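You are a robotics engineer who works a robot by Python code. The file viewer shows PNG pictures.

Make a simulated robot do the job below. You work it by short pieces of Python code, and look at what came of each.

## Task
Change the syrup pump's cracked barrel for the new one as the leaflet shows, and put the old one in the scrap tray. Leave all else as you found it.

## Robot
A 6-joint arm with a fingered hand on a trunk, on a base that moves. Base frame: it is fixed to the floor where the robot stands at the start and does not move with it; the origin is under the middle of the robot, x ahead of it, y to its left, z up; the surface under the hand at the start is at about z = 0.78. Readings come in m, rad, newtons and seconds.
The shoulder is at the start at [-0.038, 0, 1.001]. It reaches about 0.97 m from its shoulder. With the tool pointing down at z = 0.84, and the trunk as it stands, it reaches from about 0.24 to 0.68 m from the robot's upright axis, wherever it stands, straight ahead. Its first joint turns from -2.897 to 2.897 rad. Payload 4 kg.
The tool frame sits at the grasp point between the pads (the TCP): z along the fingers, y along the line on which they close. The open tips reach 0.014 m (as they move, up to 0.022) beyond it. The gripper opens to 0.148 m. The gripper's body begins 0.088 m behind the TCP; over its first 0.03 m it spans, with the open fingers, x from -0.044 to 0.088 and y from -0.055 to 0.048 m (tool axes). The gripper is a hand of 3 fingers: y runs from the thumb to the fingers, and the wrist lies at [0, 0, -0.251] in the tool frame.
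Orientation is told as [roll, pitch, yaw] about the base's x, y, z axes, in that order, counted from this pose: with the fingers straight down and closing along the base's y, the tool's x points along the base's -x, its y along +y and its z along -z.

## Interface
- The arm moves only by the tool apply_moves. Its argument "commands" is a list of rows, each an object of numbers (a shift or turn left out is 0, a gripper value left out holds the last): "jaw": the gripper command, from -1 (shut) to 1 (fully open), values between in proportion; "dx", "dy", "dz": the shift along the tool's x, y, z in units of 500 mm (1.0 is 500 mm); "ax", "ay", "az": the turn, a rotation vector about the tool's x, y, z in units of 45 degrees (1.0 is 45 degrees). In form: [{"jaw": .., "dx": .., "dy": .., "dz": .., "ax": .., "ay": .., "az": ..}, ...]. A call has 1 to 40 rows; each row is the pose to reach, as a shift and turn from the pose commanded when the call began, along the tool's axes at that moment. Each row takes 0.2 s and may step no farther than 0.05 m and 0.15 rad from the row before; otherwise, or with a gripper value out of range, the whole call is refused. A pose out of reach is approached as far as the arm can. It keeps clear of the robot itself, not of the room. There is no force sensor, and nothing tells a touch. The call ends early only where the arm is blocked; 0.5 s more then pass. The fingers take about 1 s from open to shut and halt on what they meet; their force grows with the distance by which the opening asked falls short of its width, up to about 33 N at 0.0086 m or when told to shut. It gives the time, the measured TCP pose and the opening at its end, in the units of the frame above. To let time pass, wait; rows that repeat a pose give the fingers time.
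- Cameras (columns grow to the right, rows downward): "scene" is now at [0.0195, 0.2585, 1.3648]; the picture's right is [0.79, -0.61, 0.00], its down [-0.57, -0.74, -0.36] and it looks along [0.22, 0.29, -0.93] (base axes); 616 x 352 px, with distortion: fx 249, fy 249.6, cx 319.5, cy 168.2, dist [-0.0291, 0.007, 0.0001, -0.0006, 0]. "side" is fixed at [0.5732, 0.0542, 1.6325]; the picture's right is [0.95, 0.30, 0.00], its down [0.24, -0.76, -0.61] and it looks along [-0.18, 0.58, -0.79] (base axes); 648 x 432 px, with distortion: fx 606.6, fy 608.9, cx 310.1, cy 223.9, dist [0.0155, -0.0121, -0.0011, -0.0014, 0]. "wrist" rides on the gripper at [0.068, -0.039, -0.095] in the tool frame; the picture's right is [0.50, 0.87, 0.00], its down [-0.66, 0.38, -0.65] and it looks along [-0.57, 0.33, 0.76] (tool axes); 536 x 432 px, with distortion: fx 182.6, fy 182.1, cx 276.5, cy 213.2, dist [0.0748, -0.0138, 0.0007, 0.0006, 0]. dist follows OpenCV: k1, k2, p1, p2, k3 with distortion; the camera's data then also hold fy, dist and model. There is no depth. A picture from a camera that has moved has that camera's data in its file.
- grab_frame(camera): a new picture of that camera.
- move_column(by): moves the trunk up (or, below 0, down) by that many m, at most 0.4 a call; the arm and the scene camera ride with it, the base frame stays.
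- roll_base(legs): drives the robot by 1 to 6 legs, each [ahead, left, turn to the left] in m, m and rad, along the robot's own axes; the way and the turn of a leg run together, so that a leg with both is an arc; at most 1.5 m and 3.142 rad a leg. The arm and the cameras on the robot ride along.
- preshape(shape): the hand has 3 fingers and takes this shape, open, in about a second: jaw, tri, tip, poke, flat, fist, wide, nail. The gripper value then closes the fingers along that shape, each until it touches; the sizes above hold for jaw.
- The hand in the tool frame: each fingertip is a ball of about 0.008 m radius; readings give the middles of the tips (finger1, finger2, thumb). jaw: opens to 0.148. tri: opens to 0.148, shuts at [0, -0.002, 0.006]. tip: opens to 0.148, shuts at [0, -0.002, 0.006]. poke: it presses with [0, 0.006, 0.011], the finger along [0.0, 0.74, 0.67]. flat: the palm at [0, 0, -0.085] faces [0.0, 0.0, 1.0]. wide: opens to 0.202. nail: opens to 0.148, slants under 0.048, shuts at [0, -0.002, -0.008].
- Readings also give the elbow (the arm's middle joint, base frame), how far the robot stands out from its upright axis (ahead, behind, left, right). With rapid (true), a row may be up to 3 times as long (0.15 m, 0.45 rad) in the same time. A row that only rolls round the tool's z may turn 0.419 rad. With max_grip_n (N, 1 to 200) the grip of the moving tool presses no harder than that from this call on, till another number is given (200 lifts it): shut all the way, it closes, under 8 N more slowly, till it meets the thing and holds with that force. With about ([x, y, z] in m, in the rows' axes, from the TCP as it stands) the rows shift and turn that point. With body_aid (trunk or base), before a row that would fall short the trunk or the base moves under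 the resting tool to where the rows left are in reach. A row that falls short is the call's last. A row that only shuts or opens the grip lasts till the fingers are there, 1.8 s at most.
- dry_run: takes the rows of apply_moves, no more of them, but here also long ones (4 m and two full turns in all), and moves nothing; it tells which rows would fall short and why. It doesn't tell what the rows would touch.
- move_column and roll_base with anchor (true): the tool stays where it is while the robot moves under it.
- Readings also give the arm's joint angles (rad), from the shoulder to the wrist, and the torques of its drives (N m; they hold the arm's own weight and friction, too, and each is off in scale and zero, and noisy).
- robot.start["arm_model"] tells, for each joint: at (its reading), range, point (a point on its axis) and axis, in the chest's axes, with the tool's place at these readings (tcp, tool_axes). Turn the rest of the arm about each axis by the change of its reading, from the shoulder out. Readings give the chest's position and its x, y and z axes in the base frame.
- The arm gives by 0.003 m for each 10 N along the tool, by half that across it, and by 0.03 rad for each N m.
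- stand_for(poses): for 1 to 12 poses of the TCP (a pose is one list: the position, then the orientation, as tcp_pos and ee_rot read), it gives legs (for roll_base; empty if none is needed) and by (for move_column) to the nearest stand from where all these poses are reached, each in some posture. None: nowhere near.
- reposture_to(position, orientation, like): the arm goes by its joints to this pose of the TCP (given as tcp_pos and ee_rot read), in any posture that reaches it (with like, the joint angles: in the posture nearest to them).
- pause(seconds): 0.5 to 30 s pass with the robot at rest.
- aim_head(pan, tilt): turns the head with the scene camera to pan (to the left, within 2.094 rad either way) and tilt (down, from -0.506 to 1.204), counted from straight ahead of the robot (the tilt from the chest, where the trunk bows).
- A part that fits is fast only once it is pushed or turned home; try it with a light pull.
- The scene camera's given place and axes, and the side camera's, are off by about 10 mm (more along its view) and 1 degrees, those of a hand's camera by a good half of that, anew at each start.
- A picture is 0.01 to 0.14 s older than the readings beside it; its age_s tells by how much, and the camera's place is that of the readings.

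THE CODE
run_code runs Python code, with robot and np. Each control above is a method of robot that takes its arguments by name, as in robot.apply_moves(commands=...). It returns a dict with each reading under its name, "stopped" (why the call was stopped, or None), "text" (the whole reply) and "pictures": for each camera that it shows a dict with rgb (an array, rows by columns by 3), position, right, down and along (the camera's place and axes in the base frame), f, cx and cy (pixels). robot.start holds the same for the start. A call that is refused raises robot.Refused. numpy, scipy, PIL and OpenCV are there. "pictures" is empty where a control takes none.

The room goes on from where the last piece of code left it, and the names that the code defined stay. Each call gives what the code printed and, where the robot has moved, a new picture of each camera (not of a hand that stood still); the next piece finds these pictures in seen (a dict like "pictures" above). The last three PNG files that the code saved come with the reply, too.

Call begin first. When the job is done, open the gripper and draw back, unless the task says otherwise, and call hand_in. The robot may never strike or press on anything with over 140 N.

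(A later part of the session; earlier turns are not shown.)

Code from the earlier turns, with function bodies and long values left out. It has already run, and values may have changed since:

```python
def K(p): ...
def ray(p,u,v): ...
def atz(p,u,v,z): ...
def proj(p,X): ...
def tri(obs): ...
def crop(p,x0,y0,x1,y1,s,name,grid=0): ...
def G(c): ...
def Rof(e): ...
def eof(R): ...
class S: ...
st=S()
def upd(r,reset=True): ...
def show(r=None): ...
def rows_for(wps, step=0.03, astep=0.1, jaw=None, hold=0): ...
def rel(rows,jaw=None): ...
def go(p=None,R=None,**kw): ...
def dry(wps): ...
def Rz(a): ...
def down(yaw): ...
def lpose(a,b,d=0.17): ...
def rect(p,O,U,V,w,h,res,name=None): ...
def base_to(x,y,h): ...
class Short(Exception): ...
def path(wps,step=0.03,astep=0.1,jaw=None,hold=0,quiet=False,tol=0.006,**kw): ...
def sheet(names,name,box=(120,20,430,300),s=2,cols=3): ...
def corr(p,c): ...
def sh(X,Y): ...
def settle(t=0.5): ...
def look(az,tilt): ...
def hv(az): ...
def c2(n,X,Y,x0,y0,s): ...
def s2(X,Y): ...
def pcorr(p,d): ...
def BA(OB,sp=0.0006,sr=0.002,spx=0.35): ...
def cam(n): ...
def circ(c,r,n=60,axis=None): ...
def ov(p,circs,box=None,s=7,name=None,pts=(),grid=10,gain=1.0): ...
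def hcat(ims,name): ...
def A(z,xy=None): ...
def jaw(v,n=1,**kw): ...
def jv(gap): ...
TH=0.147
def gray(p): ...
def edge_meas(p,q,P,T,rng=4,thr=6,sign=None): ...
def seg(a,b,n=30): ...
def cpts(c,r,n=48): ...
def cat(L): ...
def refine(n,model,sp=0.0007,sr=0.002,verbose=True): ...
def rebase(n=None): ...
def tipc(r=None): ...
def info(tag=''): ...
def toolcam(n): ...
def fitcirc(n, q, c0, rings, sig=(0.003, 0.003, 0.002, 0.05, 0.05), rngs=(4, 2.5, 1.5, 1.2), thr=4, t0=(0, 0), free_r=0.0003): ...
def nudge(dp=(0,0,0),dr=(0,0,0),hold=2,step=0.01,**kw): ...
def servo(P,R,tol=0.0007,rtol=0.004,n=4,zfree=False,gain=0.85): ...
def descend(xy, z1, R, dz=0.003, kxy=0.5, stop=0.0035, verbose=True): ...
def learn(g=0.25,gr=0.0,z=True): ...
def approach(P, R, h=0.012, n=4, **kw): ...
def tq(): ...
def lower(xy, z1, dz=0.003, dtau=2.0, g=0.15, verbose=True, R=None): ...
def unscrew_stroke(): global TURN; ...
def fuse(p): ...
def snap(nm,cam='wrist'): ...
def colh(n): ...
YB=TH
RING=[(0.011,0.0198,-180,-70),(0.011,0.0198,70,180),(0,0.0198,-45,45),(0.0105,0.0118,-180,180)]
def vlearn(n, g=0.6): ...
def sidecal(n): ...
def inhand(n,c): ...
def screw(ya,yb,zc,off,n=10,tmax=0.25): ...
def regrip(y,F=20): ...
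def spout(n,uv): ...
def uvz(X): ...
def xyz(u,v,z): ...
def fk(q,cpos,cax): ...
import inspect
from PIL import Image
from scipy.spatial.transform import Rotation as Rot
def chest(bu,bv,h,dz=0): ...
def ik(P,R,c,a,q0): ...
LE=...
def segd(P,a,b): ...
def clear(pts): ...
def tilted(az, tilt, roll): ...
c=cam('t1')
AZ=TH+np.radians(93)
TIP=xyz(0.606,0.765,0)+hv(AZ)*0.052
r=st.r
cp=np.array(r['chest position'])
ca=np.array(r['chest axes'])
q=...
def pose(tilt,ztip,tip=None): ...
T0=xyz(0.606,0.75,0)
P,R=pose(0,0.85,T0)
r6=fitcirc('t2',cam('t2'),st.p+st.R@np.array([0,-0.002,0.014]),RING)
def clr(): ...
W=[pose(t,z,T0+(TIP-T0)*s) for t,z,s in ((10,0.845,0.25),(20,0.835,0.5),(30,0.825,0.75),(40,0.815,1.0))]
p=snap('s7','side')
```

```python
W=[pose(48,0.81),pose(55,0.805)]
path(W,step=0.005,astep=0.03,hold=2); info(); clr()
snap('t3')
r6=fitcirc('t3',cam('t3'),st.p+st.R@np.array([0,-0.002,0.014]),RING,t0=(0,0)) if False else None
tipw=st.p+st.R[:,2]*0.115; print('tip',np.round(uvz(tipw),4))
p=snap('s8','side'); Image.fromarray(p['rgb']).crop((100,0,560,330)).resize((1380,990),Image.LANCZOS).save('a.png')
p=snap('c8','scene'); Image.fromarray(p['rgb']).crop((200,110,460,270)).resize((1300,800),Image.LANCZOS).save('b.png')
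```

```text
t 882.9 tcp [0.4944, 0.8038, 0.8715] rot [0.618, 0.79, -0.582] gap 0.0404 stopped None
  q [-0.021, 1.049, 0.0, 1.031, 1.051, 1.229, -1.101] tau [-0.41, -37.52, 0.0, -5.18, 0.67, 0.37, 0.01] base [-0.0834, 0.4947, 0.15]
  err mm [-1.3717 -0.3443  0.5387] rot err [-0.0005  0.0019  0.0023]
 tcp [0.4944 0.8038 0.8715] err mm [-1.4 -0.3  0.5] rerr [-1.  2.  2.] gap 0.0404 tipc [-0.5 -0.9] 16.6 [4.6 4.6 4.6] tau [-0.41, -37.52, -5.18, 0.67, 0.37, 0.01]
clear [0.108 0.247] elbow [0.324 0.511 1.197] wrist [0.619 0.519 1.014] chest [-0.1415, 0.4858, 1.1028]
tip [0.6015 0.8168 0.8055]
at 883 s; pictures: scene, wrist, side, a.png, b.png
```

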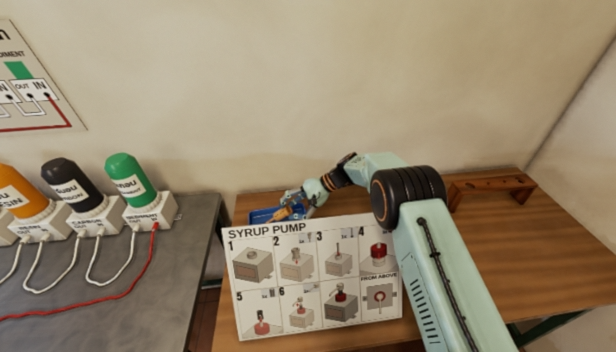

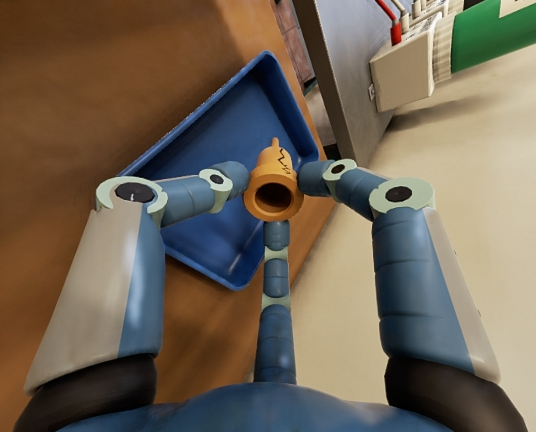

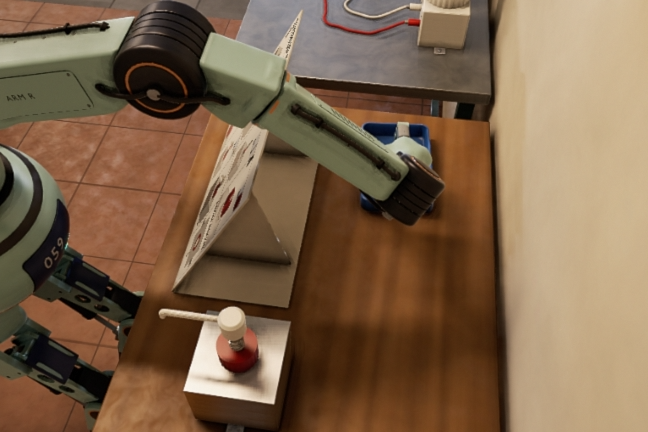

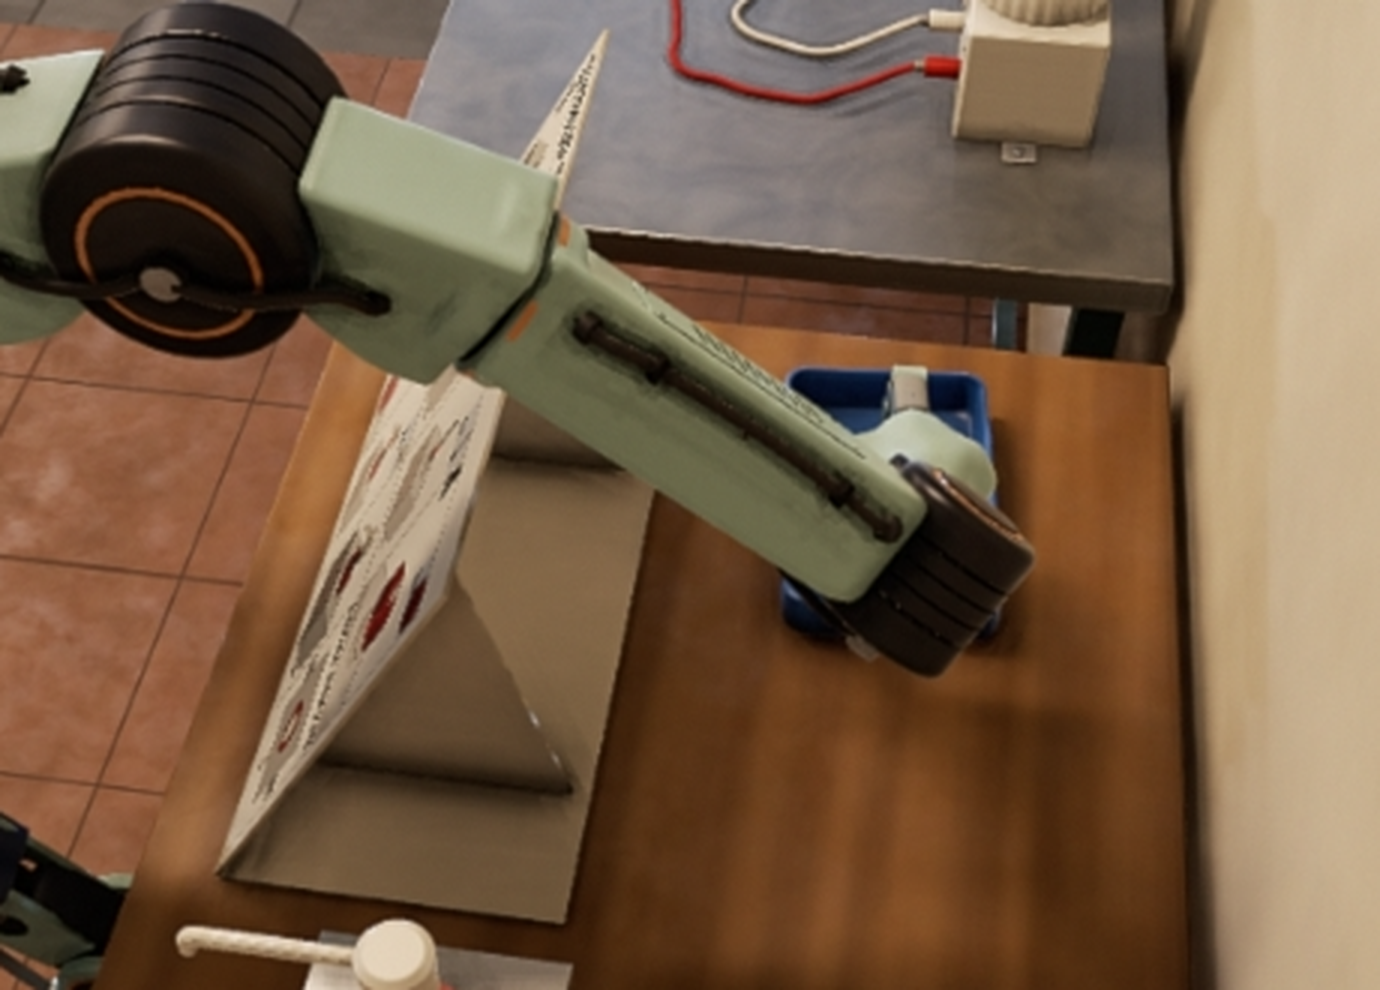

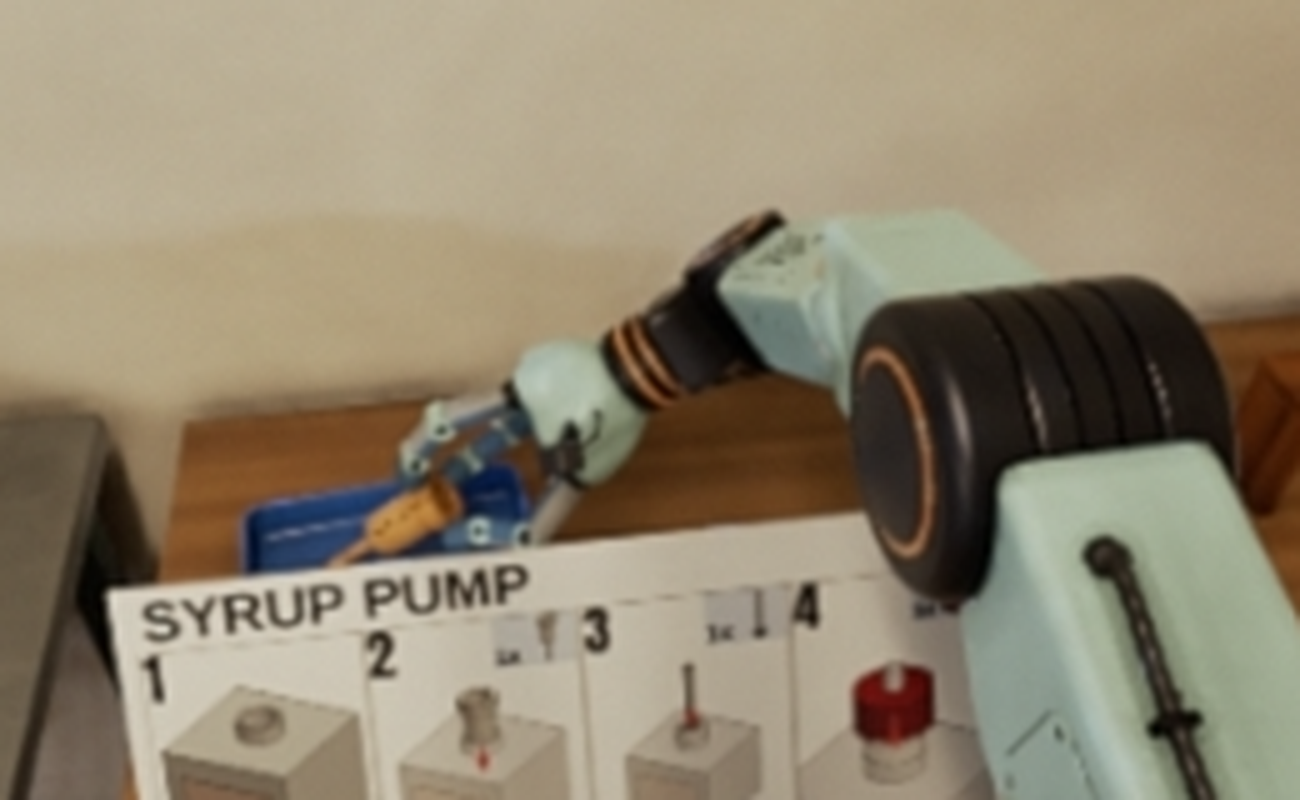

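```python
for z in (0.797,0.791,0.787):
    path([pose(55,z)],step=0.003,hold=1,quiet=True); info()
clr(); tipw=st.p+st.R[:,2]*0.115; print('tip',np.round(uvz(tipw),4))
p=snap('t4'); Image.fromarray(p['rgb']).crop((150,30,400,300)).resize((1000,1080),Image.LANCZOS).save('a.png')
```

```text
tcp [0.4948 0.8042 0.8635] err mm [-1.   0.1  0.5] rerr [-1.  2.  2.] gap 0.0404 tipc [-0.5 -0.9] 16.6 [4.6 4.6 4.6] tau [-0.35, -37.19, -5.36, 0.71, 0.37, 0.01]
 tcp [0.4944 0.8042 0.8568] err mm [-1.4  0.1 -0.2] rerr [-1.  2.  2.] gap 0.0404 tipc [-0.5 -0.9] 16.6 [4.6 4.6 4.6] tau [-0.31, -37.45, -5.03, 0.72, 0.43, -0.03]
 tcp [0.496  0.8048 0.8532] err mm [0.2 0.7 0.2] rerr [-1.  2.  2.] gap 0.0404 tipc [-0.5 -0.9] 16.6 [4.6 4.6 4.6] tau [0.24, -36.75, -5.31, 0.6, 0.54, -0.01]
clear [0.097 0.237] elbow [0.327 0.511 1.184] wrist [0.619 0.519 0.996] chest [-0.1415, 0.4858, 1.1028]
tip [0.6033 0.8175 0.7872]
at 885 s; pictures: scene, wrist, side, a.png
```

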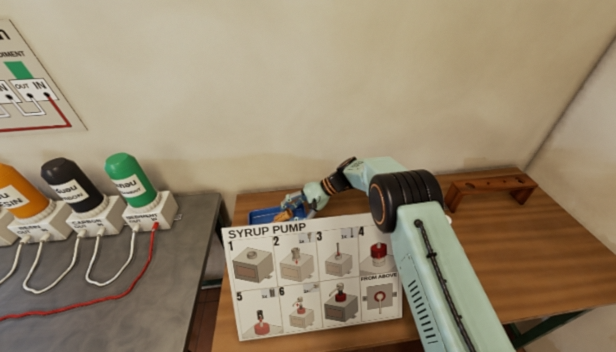

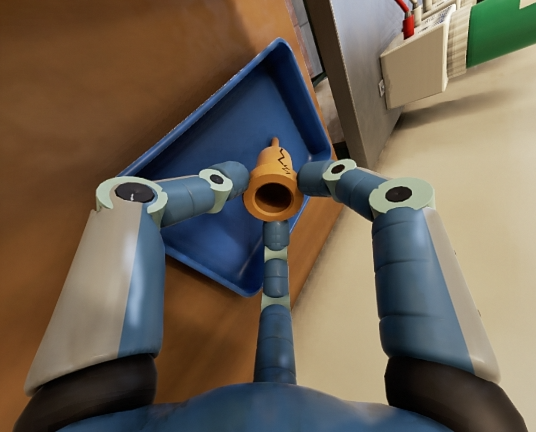

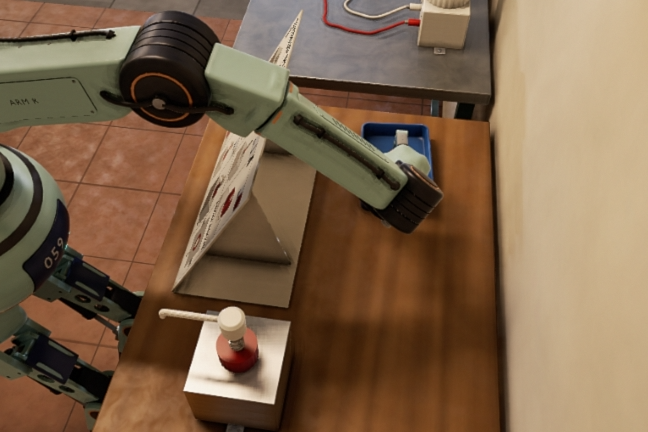

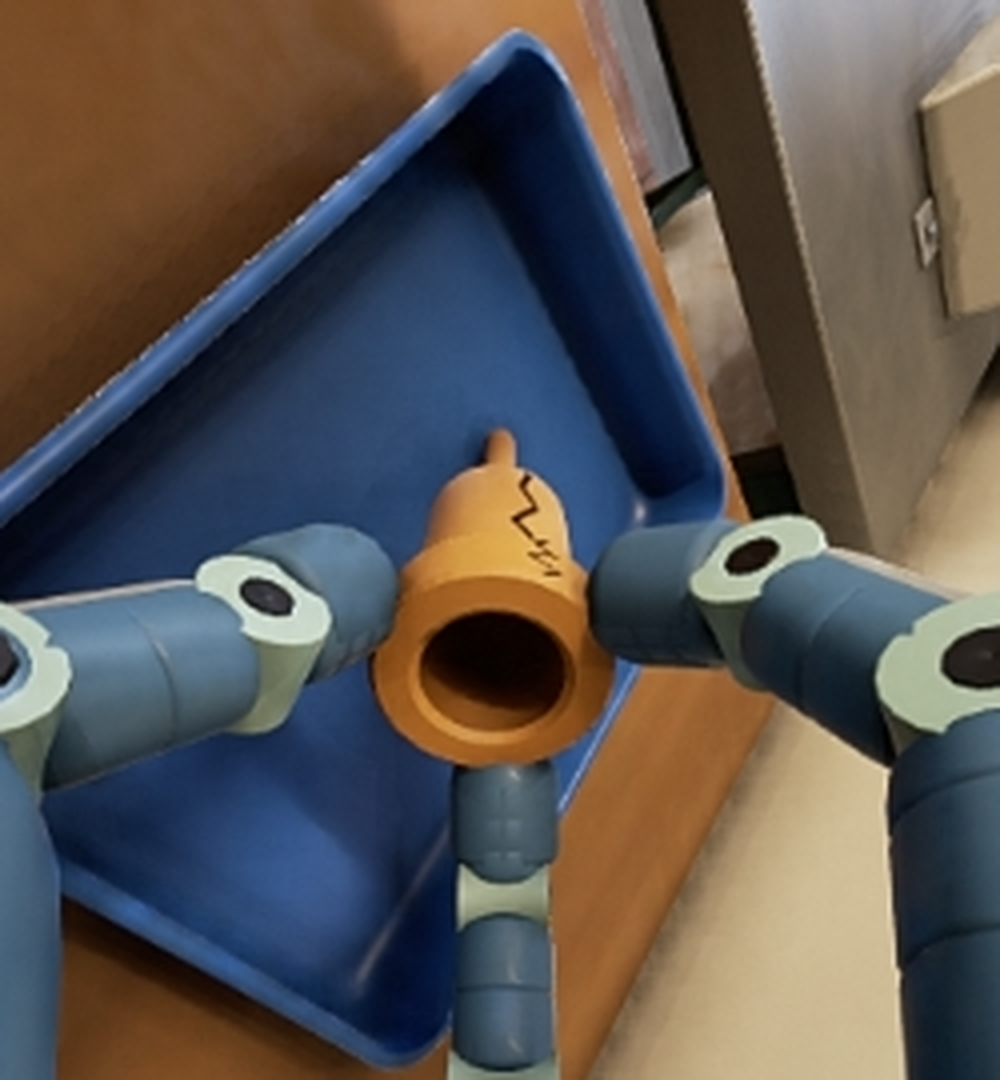

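```python
path([pose(55,0.786)],step=0.003,hold=1,quiet=True)
for g in (0.046,0.051,0.056,0.062):
    jaw(jv(g),2); info()
rr=robot.pause(seconds=1.5); upd(rr)
p=snap('t5'); Image.fromarray(p['rgb']).crop((100,30,400,330)).resize((1050,1050),Image.LANCZOS).save('a.png')
```

```text
tcp [0.4952 0.8041 0.852 ] err mm [-0.6 -0.   0. ] rerr [-1.  2.  2.] gap 0.0451 tipc [-0.1 -1.3] 19.2 [4.8 4.5 4.7] tau [-0.38, -37.41, -5.16, 0.64, 0.44, 0.03]
 tcp [0.4952 0.8041 0.8521] err mm [-0.6 -0.   0.1] rerr [-1.  2.  2.] gap 0.0502 tipc [ 0.5 -0.9] 24.5 [5.2 5.9 5.9] tau [-0.28, -37.28, -5.21, 0.63, 0.45, 0.06]
 tcp [0.4952 0.8041 0.8521] err mm [-0.6 -0.   0.1] rerr [-1.  2.  2.] gap 0.0556 tipc [-0.1 -0.8] 27.9 [6.  5.6 6.7] tau [-0.35, -37.34, -5.15, 0.59, 0.45, 0.02]
 tcp [0.4952 0.8041 0.8521] err mm [-0.6 -0.   0.1] rerr [-1.  2.  2.] gap 0.0617 tipc [-0.2  0.4] 31.2 [6.  6.  6.6] tau [-0.21, -37.47, -5.13, 0.66, 0.43, 0.01]
at 891 s; pictures: scene, wrist, side, a.png
```

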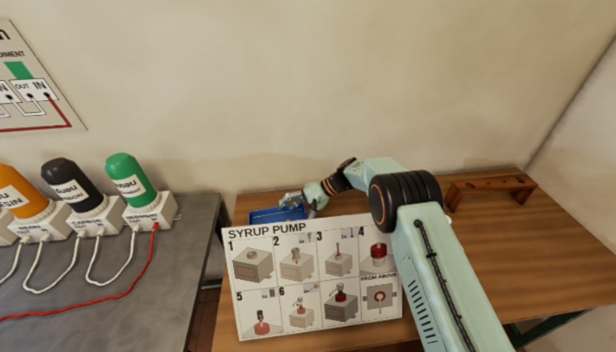

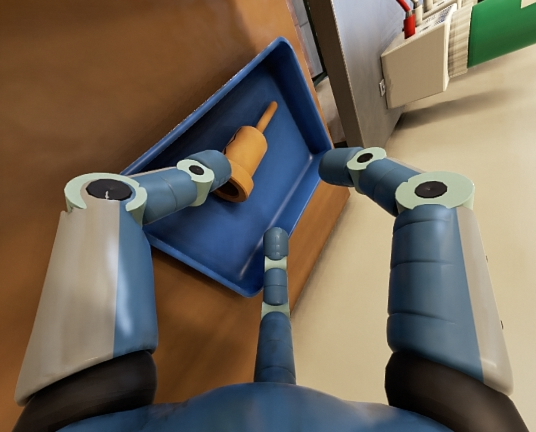

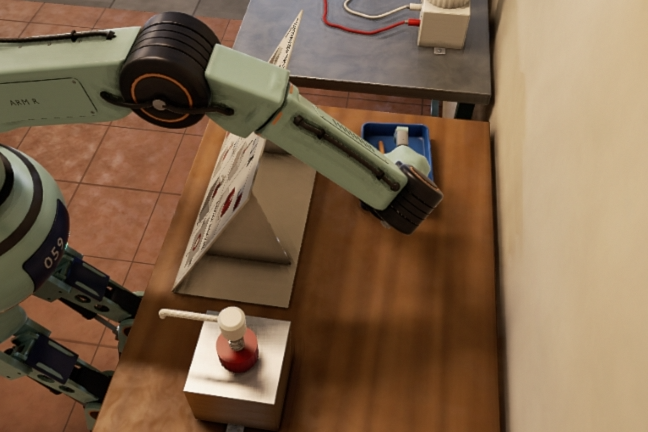

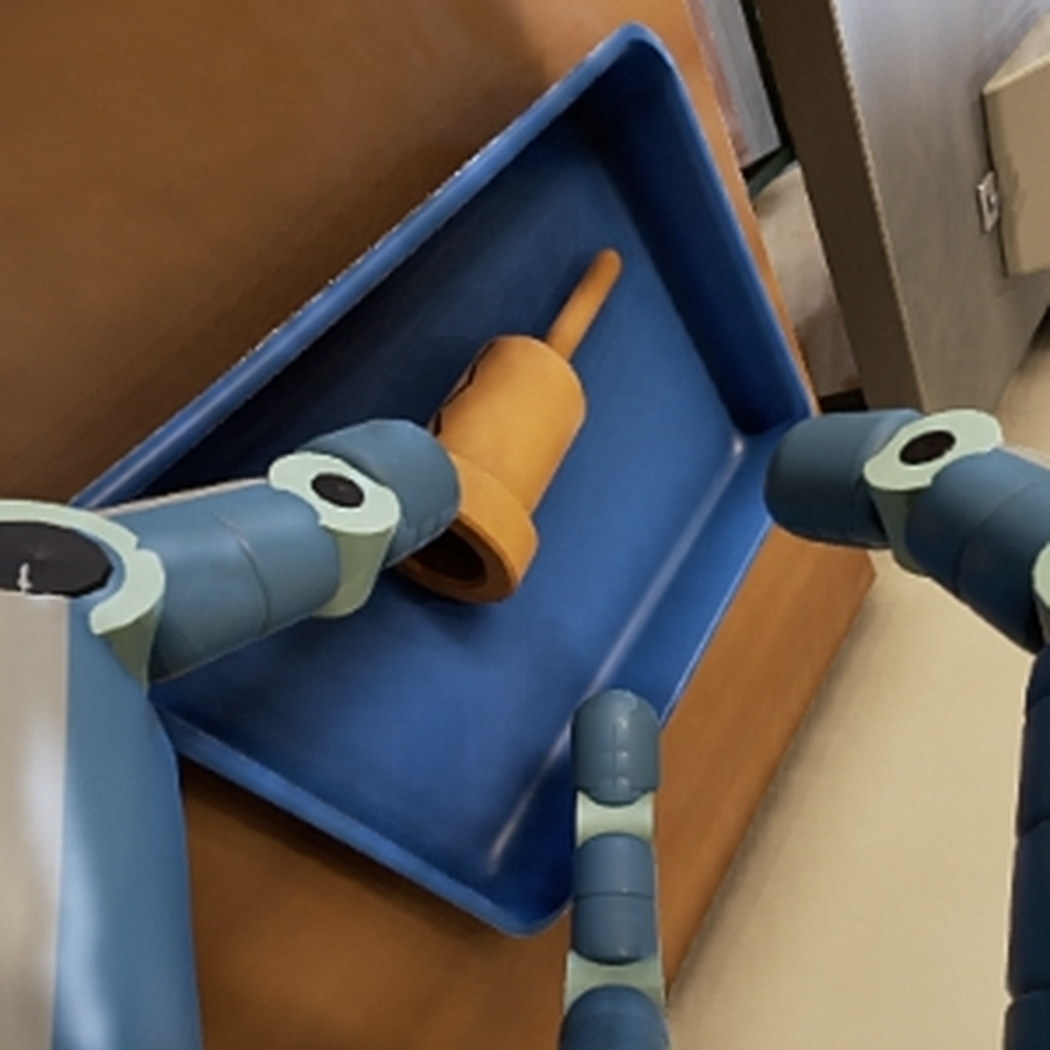

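```python
P,R=pose(55,0.786)
W=[(P+np.array([0,0,0.05])-hv(AZ)*0.005,R),(xyz(0.606,0.72,0.94),pose(30,0.8)[1]),(xyz(0.60,0.71,0.96),pose(0,0.8)[1]),(xyz(0.58,0.70,0.94),down(YB))]
print(dry(W)['text'])
path(W,step=0.012,astep=0.07,hold=1); info(); clr()
r=st.r; cp=np.array(r['chest position']); ca=np.array(r['chest axes'])
Pv=xyz(0.55,0.71,0.875); q,e=ik(Pv,down(YB),cp,ca,r['joint angles']); pts,_=fk(q,cp,ca); print(np.round(q,2),e,clear(pts))
camp=Pv+down(YB)@np.array([0.068,-0.039,-0.095]); print(uvz(camp), np.linalg.norm(LE-np.array(uvz(camp)),axis=1).min())
```

```text
every row is in reach
fingertips at the last pose, as now bent (base frame): [[0.434, 0.791, 0.934], [0.501, 0.802, 0.934], [0.476, 0.739, 0.934]]
every row is in reach
fingertips at the last pose, as now bent (base frame): [[0.434, 0.791, 0.934], [0.501, 0.802, 0.934], [0.476, 0.739, 0.934]]
t 898.3 tcp [0.4707, 0.7763, 0.9407] rot [-0.002, -0.004, 0.15] gap 0.0617 stopped None
  q [-0.316, 0.763, 0.0, 1.086, -0.056, 1.143, -1.23] tau [-0.91, -34.74, -0.12, -5.7, -0.07, -0.04, 0.03] base [-0.0834, 0.4947, 0.15]
  err mm [-0.5149 -1.1037  0.7   ] rot err [-0.0014 -0.0043  0.003 ]
 tcp [0.4707 0.7763 0.9407] err mm [-0.5 -1.1  0.7] rerr [-1. -4.  3.] gap 0.0617 tipc [-0.2  0.4] 31.2 [6.  6.  6.6] tau [-0.91, -34.74, -5.7, -0.07, -0.04, 0.03]
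clear [0.162 0.36 ] elbow [0.267 0.592 1.298] wrist [0.579 0.7   1.19 ] chest [-0.1415, 0.4856, 1.1028]
[-0.34  0.77  0.    1.27 -0.06  0.96 -1.19] 5.854362740486365e-11 (np.float64(0.13196623603535668), np.float64(0.35902591716018245))
[0.482 0.671 0.97 ] 0.08826260988596316
at 898 s; pictures: scene, wrist, side
```

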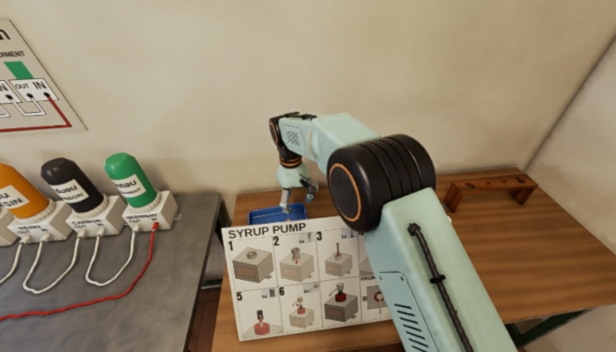

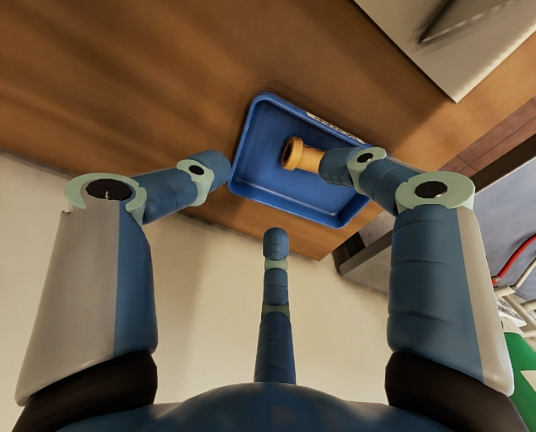

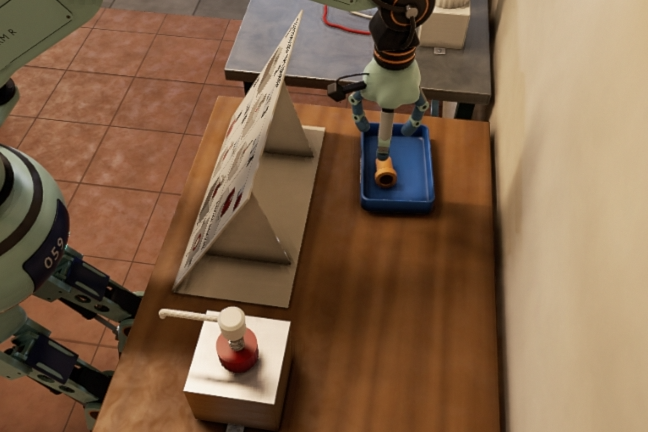

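```python
import cv2
go(xyz(0.553,0.72,0.88),down(YB),step=0.01,hold=2); clr()
p=snap('t6'); c=cam('t6')
# rectify the tray's front face
a=xyz(0.5495,0.665,0); b=xyz(0.533,0.852,0)
S,Z=np.meshgrid(np.linspace(1,0,900),np.linspace(0.825,0.772,260))
Pts=a[None,None]*(1-S[...,None])+b[None,None]*S[...,None]; Pts[...,2]=Z
try:
    uv=np.array(proj(c,Pts.reshape(-1,3))).reshape(260,900,2)
except Exception as e:
    print(e); uv=np.array([proj(c,x) for x in Pts.reshape(-1,3)]).reshape(260,900,2)
Image.fromarray(cv2.remap(p['rgb'],uv[...,0].astype('f4'),uv[...,1].astype('f4'),cv2.INTER_CUBIC)).save('a.png')
```

```text
t 900.3 tcp [0.4407, 0.794, 0.8801] rot [-0.002, -0.006, 0.149] gap 0.0617 stopped None
  q [-0.358, 0.784, 0.0, 1.232, -0.068, 0.976, -1.173] tau [-0.82, -33.45, -0.03, -5.43, -0.02, 0.02, -0.04] base [-0.0834, 0.4947, 0.15]
  err mm [-0.8766  0.7667  0.1   ] rot err [-0.0011 -0.0062  0.002 ]
clear [0.135 0.371] elbow [0.266 0.605 1.292] wrist [0.552 0.722 1.131] chest [-0.1415, 0.4857, 1.1028]
at 900 s; pictures: scene, wrist, side, a.png
```

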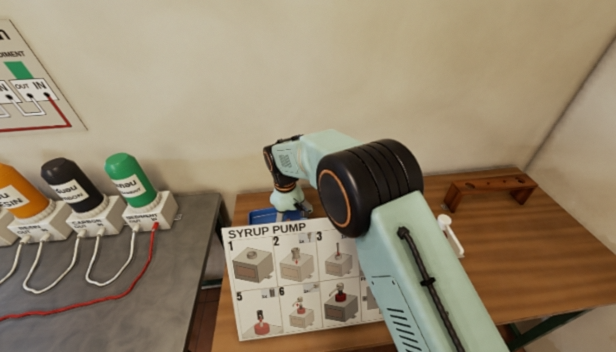

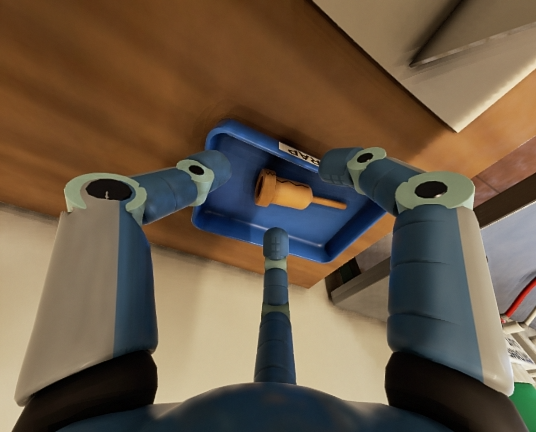

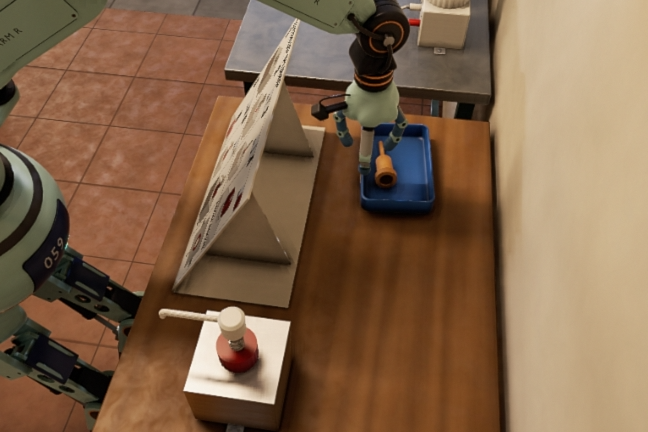

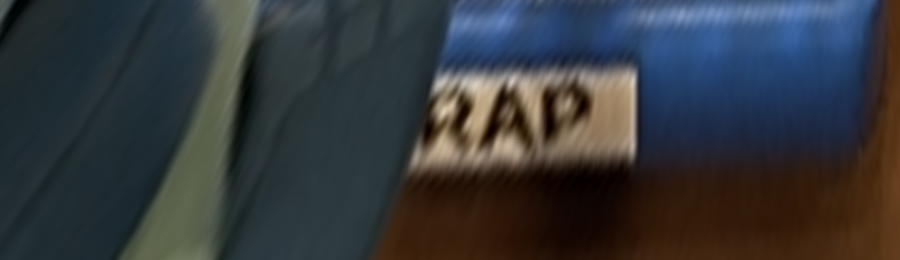

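```python
W=[(xyz(0.585,0.71,0.94),down(YB)),(xyz(0.595,0.66,1.08),down(YB)),(xyz(0.595,0.36,1.11),down(YB))]
print(dry(W)['text'])
path(W,step=0.02,hold=1); clr()
jaw(1,3); info()
B=xyz(-0.03,0.14,0); base_to(B[0],B[1],TH); print(st.r['stopped'], uvz(st.p))
```

```text
every row is in reach
fingertips at the last pose, as now bent (base frame): [[0.498, 0.457, 1.104], [0.565, 0.468, 1.104], [0.54, 0.405, 1.104]]
every row is in reach
fingertips at the last pose, as now bent (base frame): [[0.498, 0.457, 1.104], [0.565, 0.468, 1.104], [0.54, 0.405, 1.104]]
t 906.5 tcp [0.5341, 0.4439, 1.1102] rot [0.0, -0.006, 0.149] gap 0.0617 stopped None
  q [0.241, 0.679, 0.0, 0.744, 0.038, 1.564, -1.803] tau [0.28, -34.3, -0.01, -5.53, -0.15, -0.09, 0.04] base [-0.0834, 0.4947, 0.15]
  err mm [-1.7533  0.6323  0.2   ] rot err [ 0.0009 -0.0059  0.002 ]
clear [0.211 0.223] elbow [0.256 0.44  1.323] wrist [0.593 0.362 1.36 ] chest [-0.1415, 0.4859, 1.1028]
 tcp [0.5341 0.4438 1.1102] err mm [-1.8  0.5  0.2] rerr [-1. -6.  2.] gap 0.1478 tipc [-0.2 -0.5] 73.7 [6.3 6.  5.9] tau [0.49, -33.48, -6.03, -0.05, -0.08, -0.02]
t 911.6 tcp [0.5684, 0.0845, 1.1081] rot [0.0, -0.004, 0.142] gap 0.1478 stopped None
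  q [0.241, 0.679, 0.0, 0.744, 0.037, 1.564, -1.803] tau [0.32, -33.37, -0.02, -6.15, -0.12, 0.01, 0.01] base [-0.0483, 0.1349, 0.149]
None [0.5746 0.0003 1.1081]
at 912 s; pictures: scene, wrist, side
```

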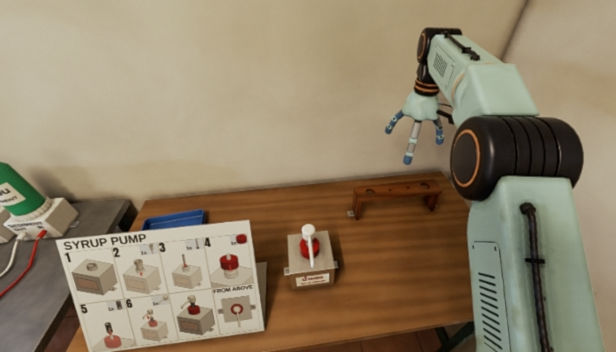

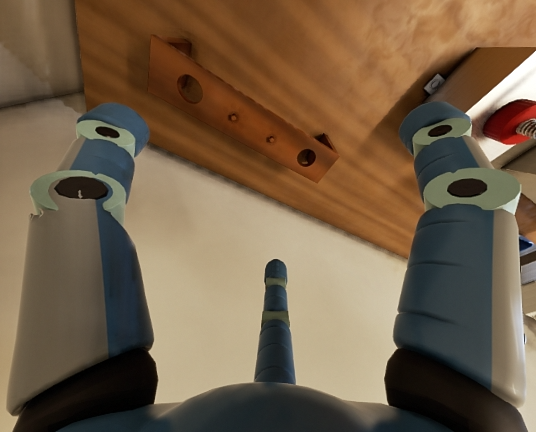

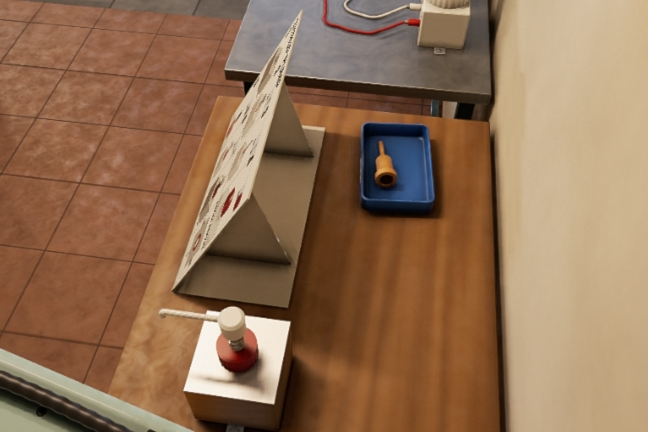

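```python
W=[(xyz(0.42,0.02,1.11),down(YB))]
print(dry(W)['text']); path(W,step=0.025,hold=1)
rr=robot.pause(seconds=3); upd(rr)
s0=robot.start['pictures']['side']['rgb']; s1=snap('sf','side')['rgb']
both=np.concatenate([s0,s1],1); Image.fromarray(both).resize((1944,648),Image.LANCZOS).save('a.png')
b=np.concatenate([s0[285:425,145:305],s1[285:425,145:305]],1); Image.fromarray(b).resize((1600,700),Image.LANCZOS).save('b.png')
p=snap('cf','scene'); Image.fromarray(p['rgb']).crop((40,190,380,352)).resize((1700,810),Image.LANCZOS).save('c.png')
```

```text
every row is in reach
fingertips at the last pose, as now bent (base frame): [[0.335, 0.112, 1.105], [0.475, 0.133, 1.105], [0.423, 0.001, 1.105]]
every row is in reach
fingertips at the last pose, as now bent (base frame): [[0.335, 0.112, 1.105], [0.475, 0.133, 1.105], [0.423, 0.001, 1.105]]
t 913.7 tcp [0.4125, 0.0833, 1.1114] rot [0.001, -0.001, 0.15] gap 0.1478 stopped None
  q [0.278, 0.173, 0.0, 1.592, 0.045, 1.227, -1.862] tau [0.23, -22.4, -0.15, -5.83, -0.15, 0.03, 0.02] base [-0.0483, 0.1351, 0.149]
  err mm [-0.0409  1.9978  1.4   ] rot err [ 0.0011 -0.0008  0.003 ]
at 917 s; pictures: scene, wrist, side, a.png, b.png, c.png
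```

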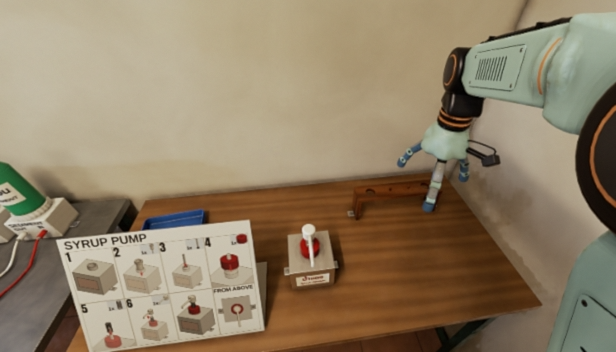

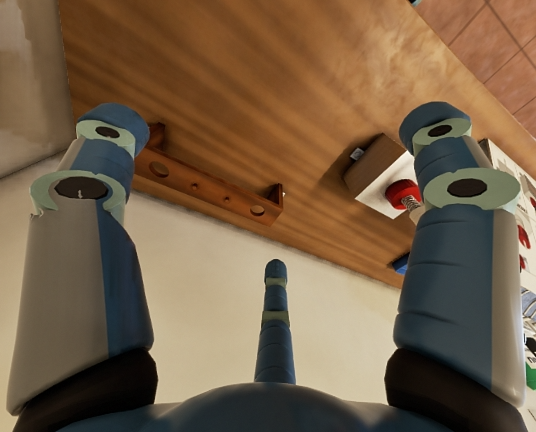

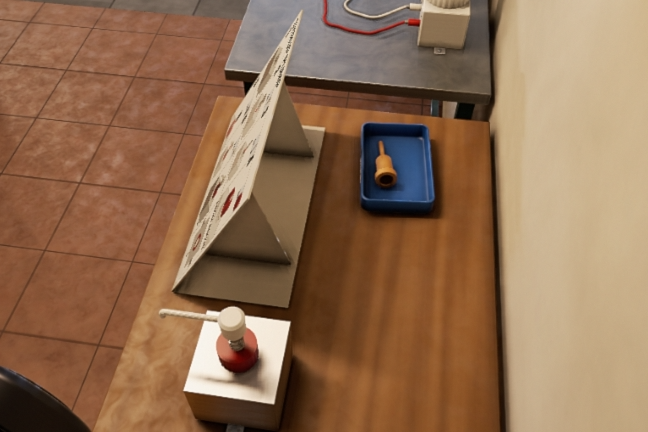

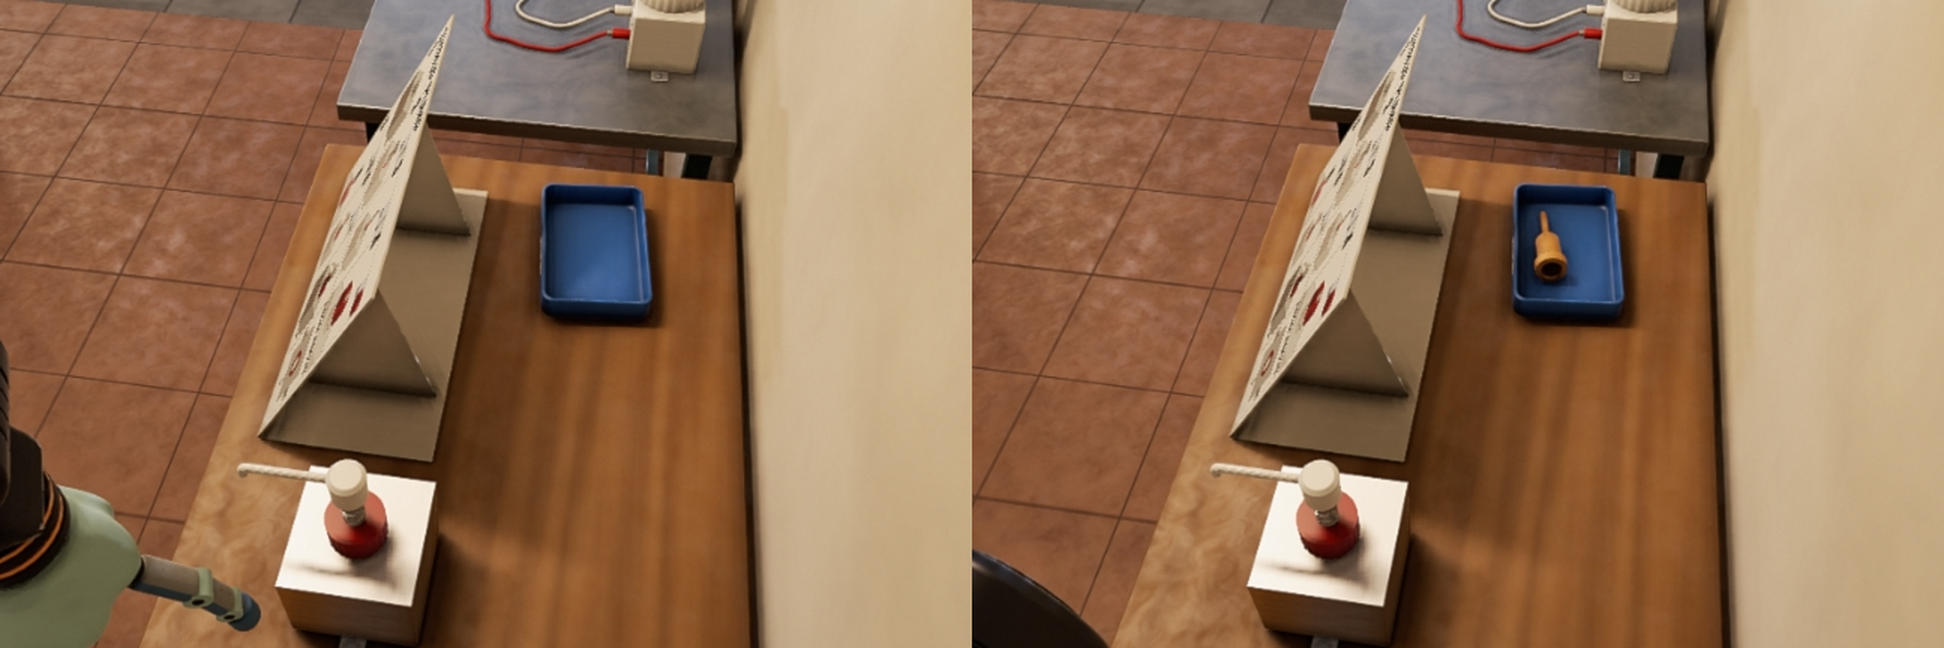

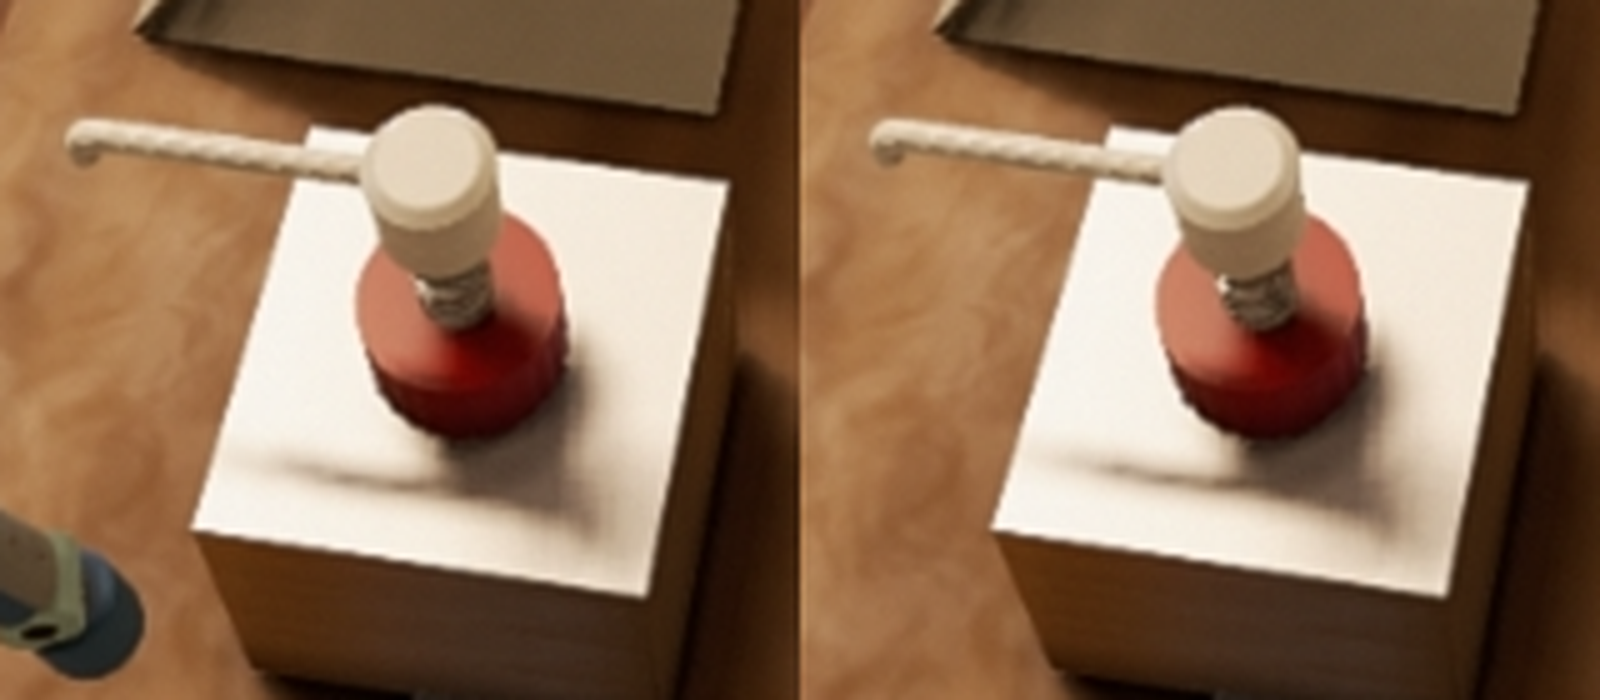

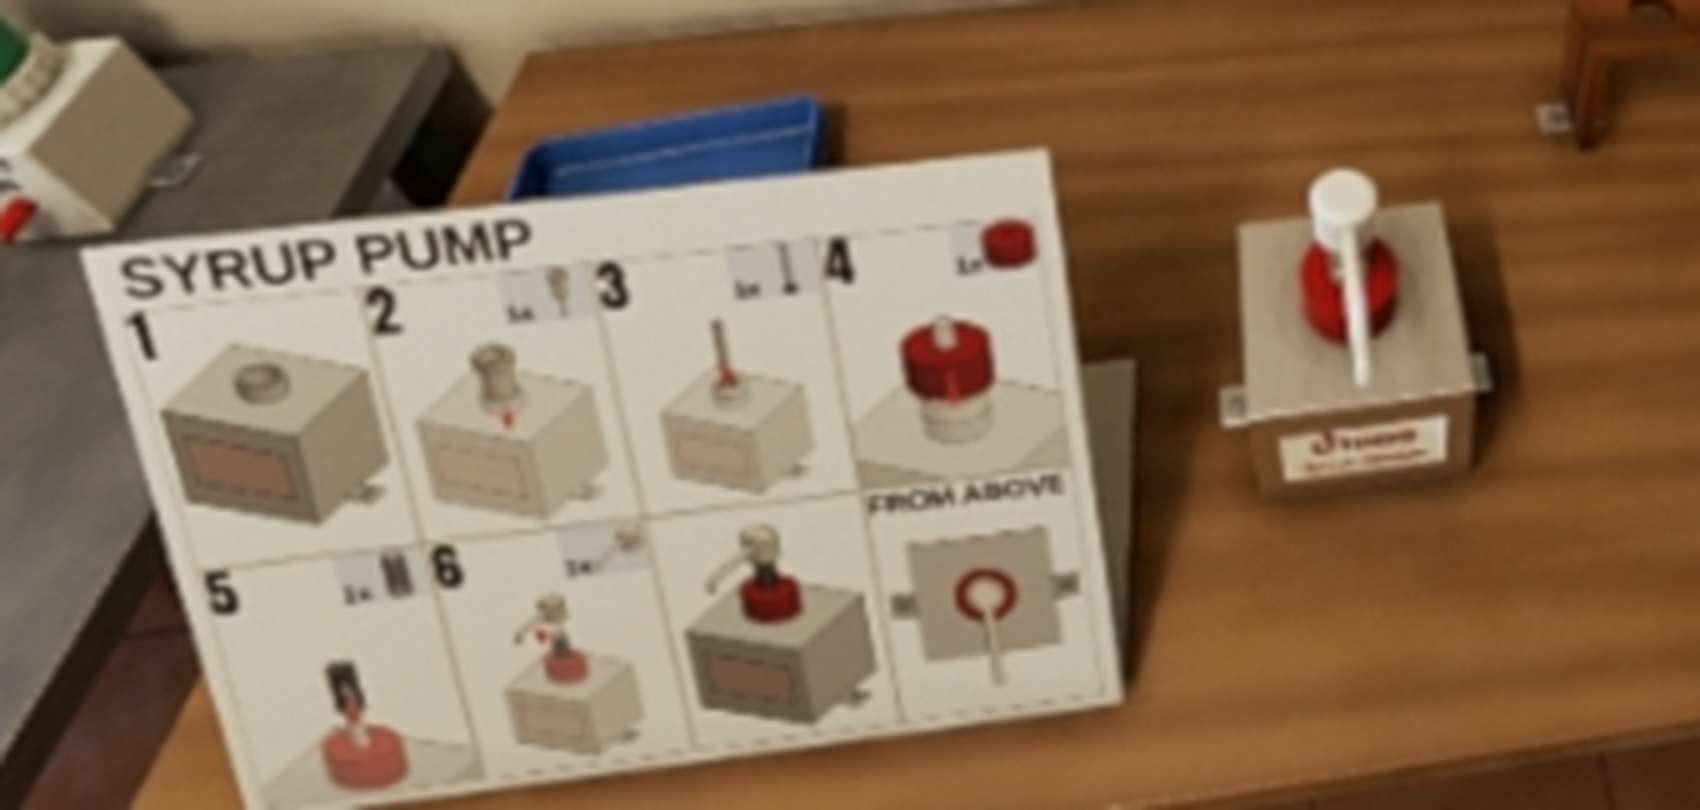

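Request:
hand_in()

```text
Handed in.
```

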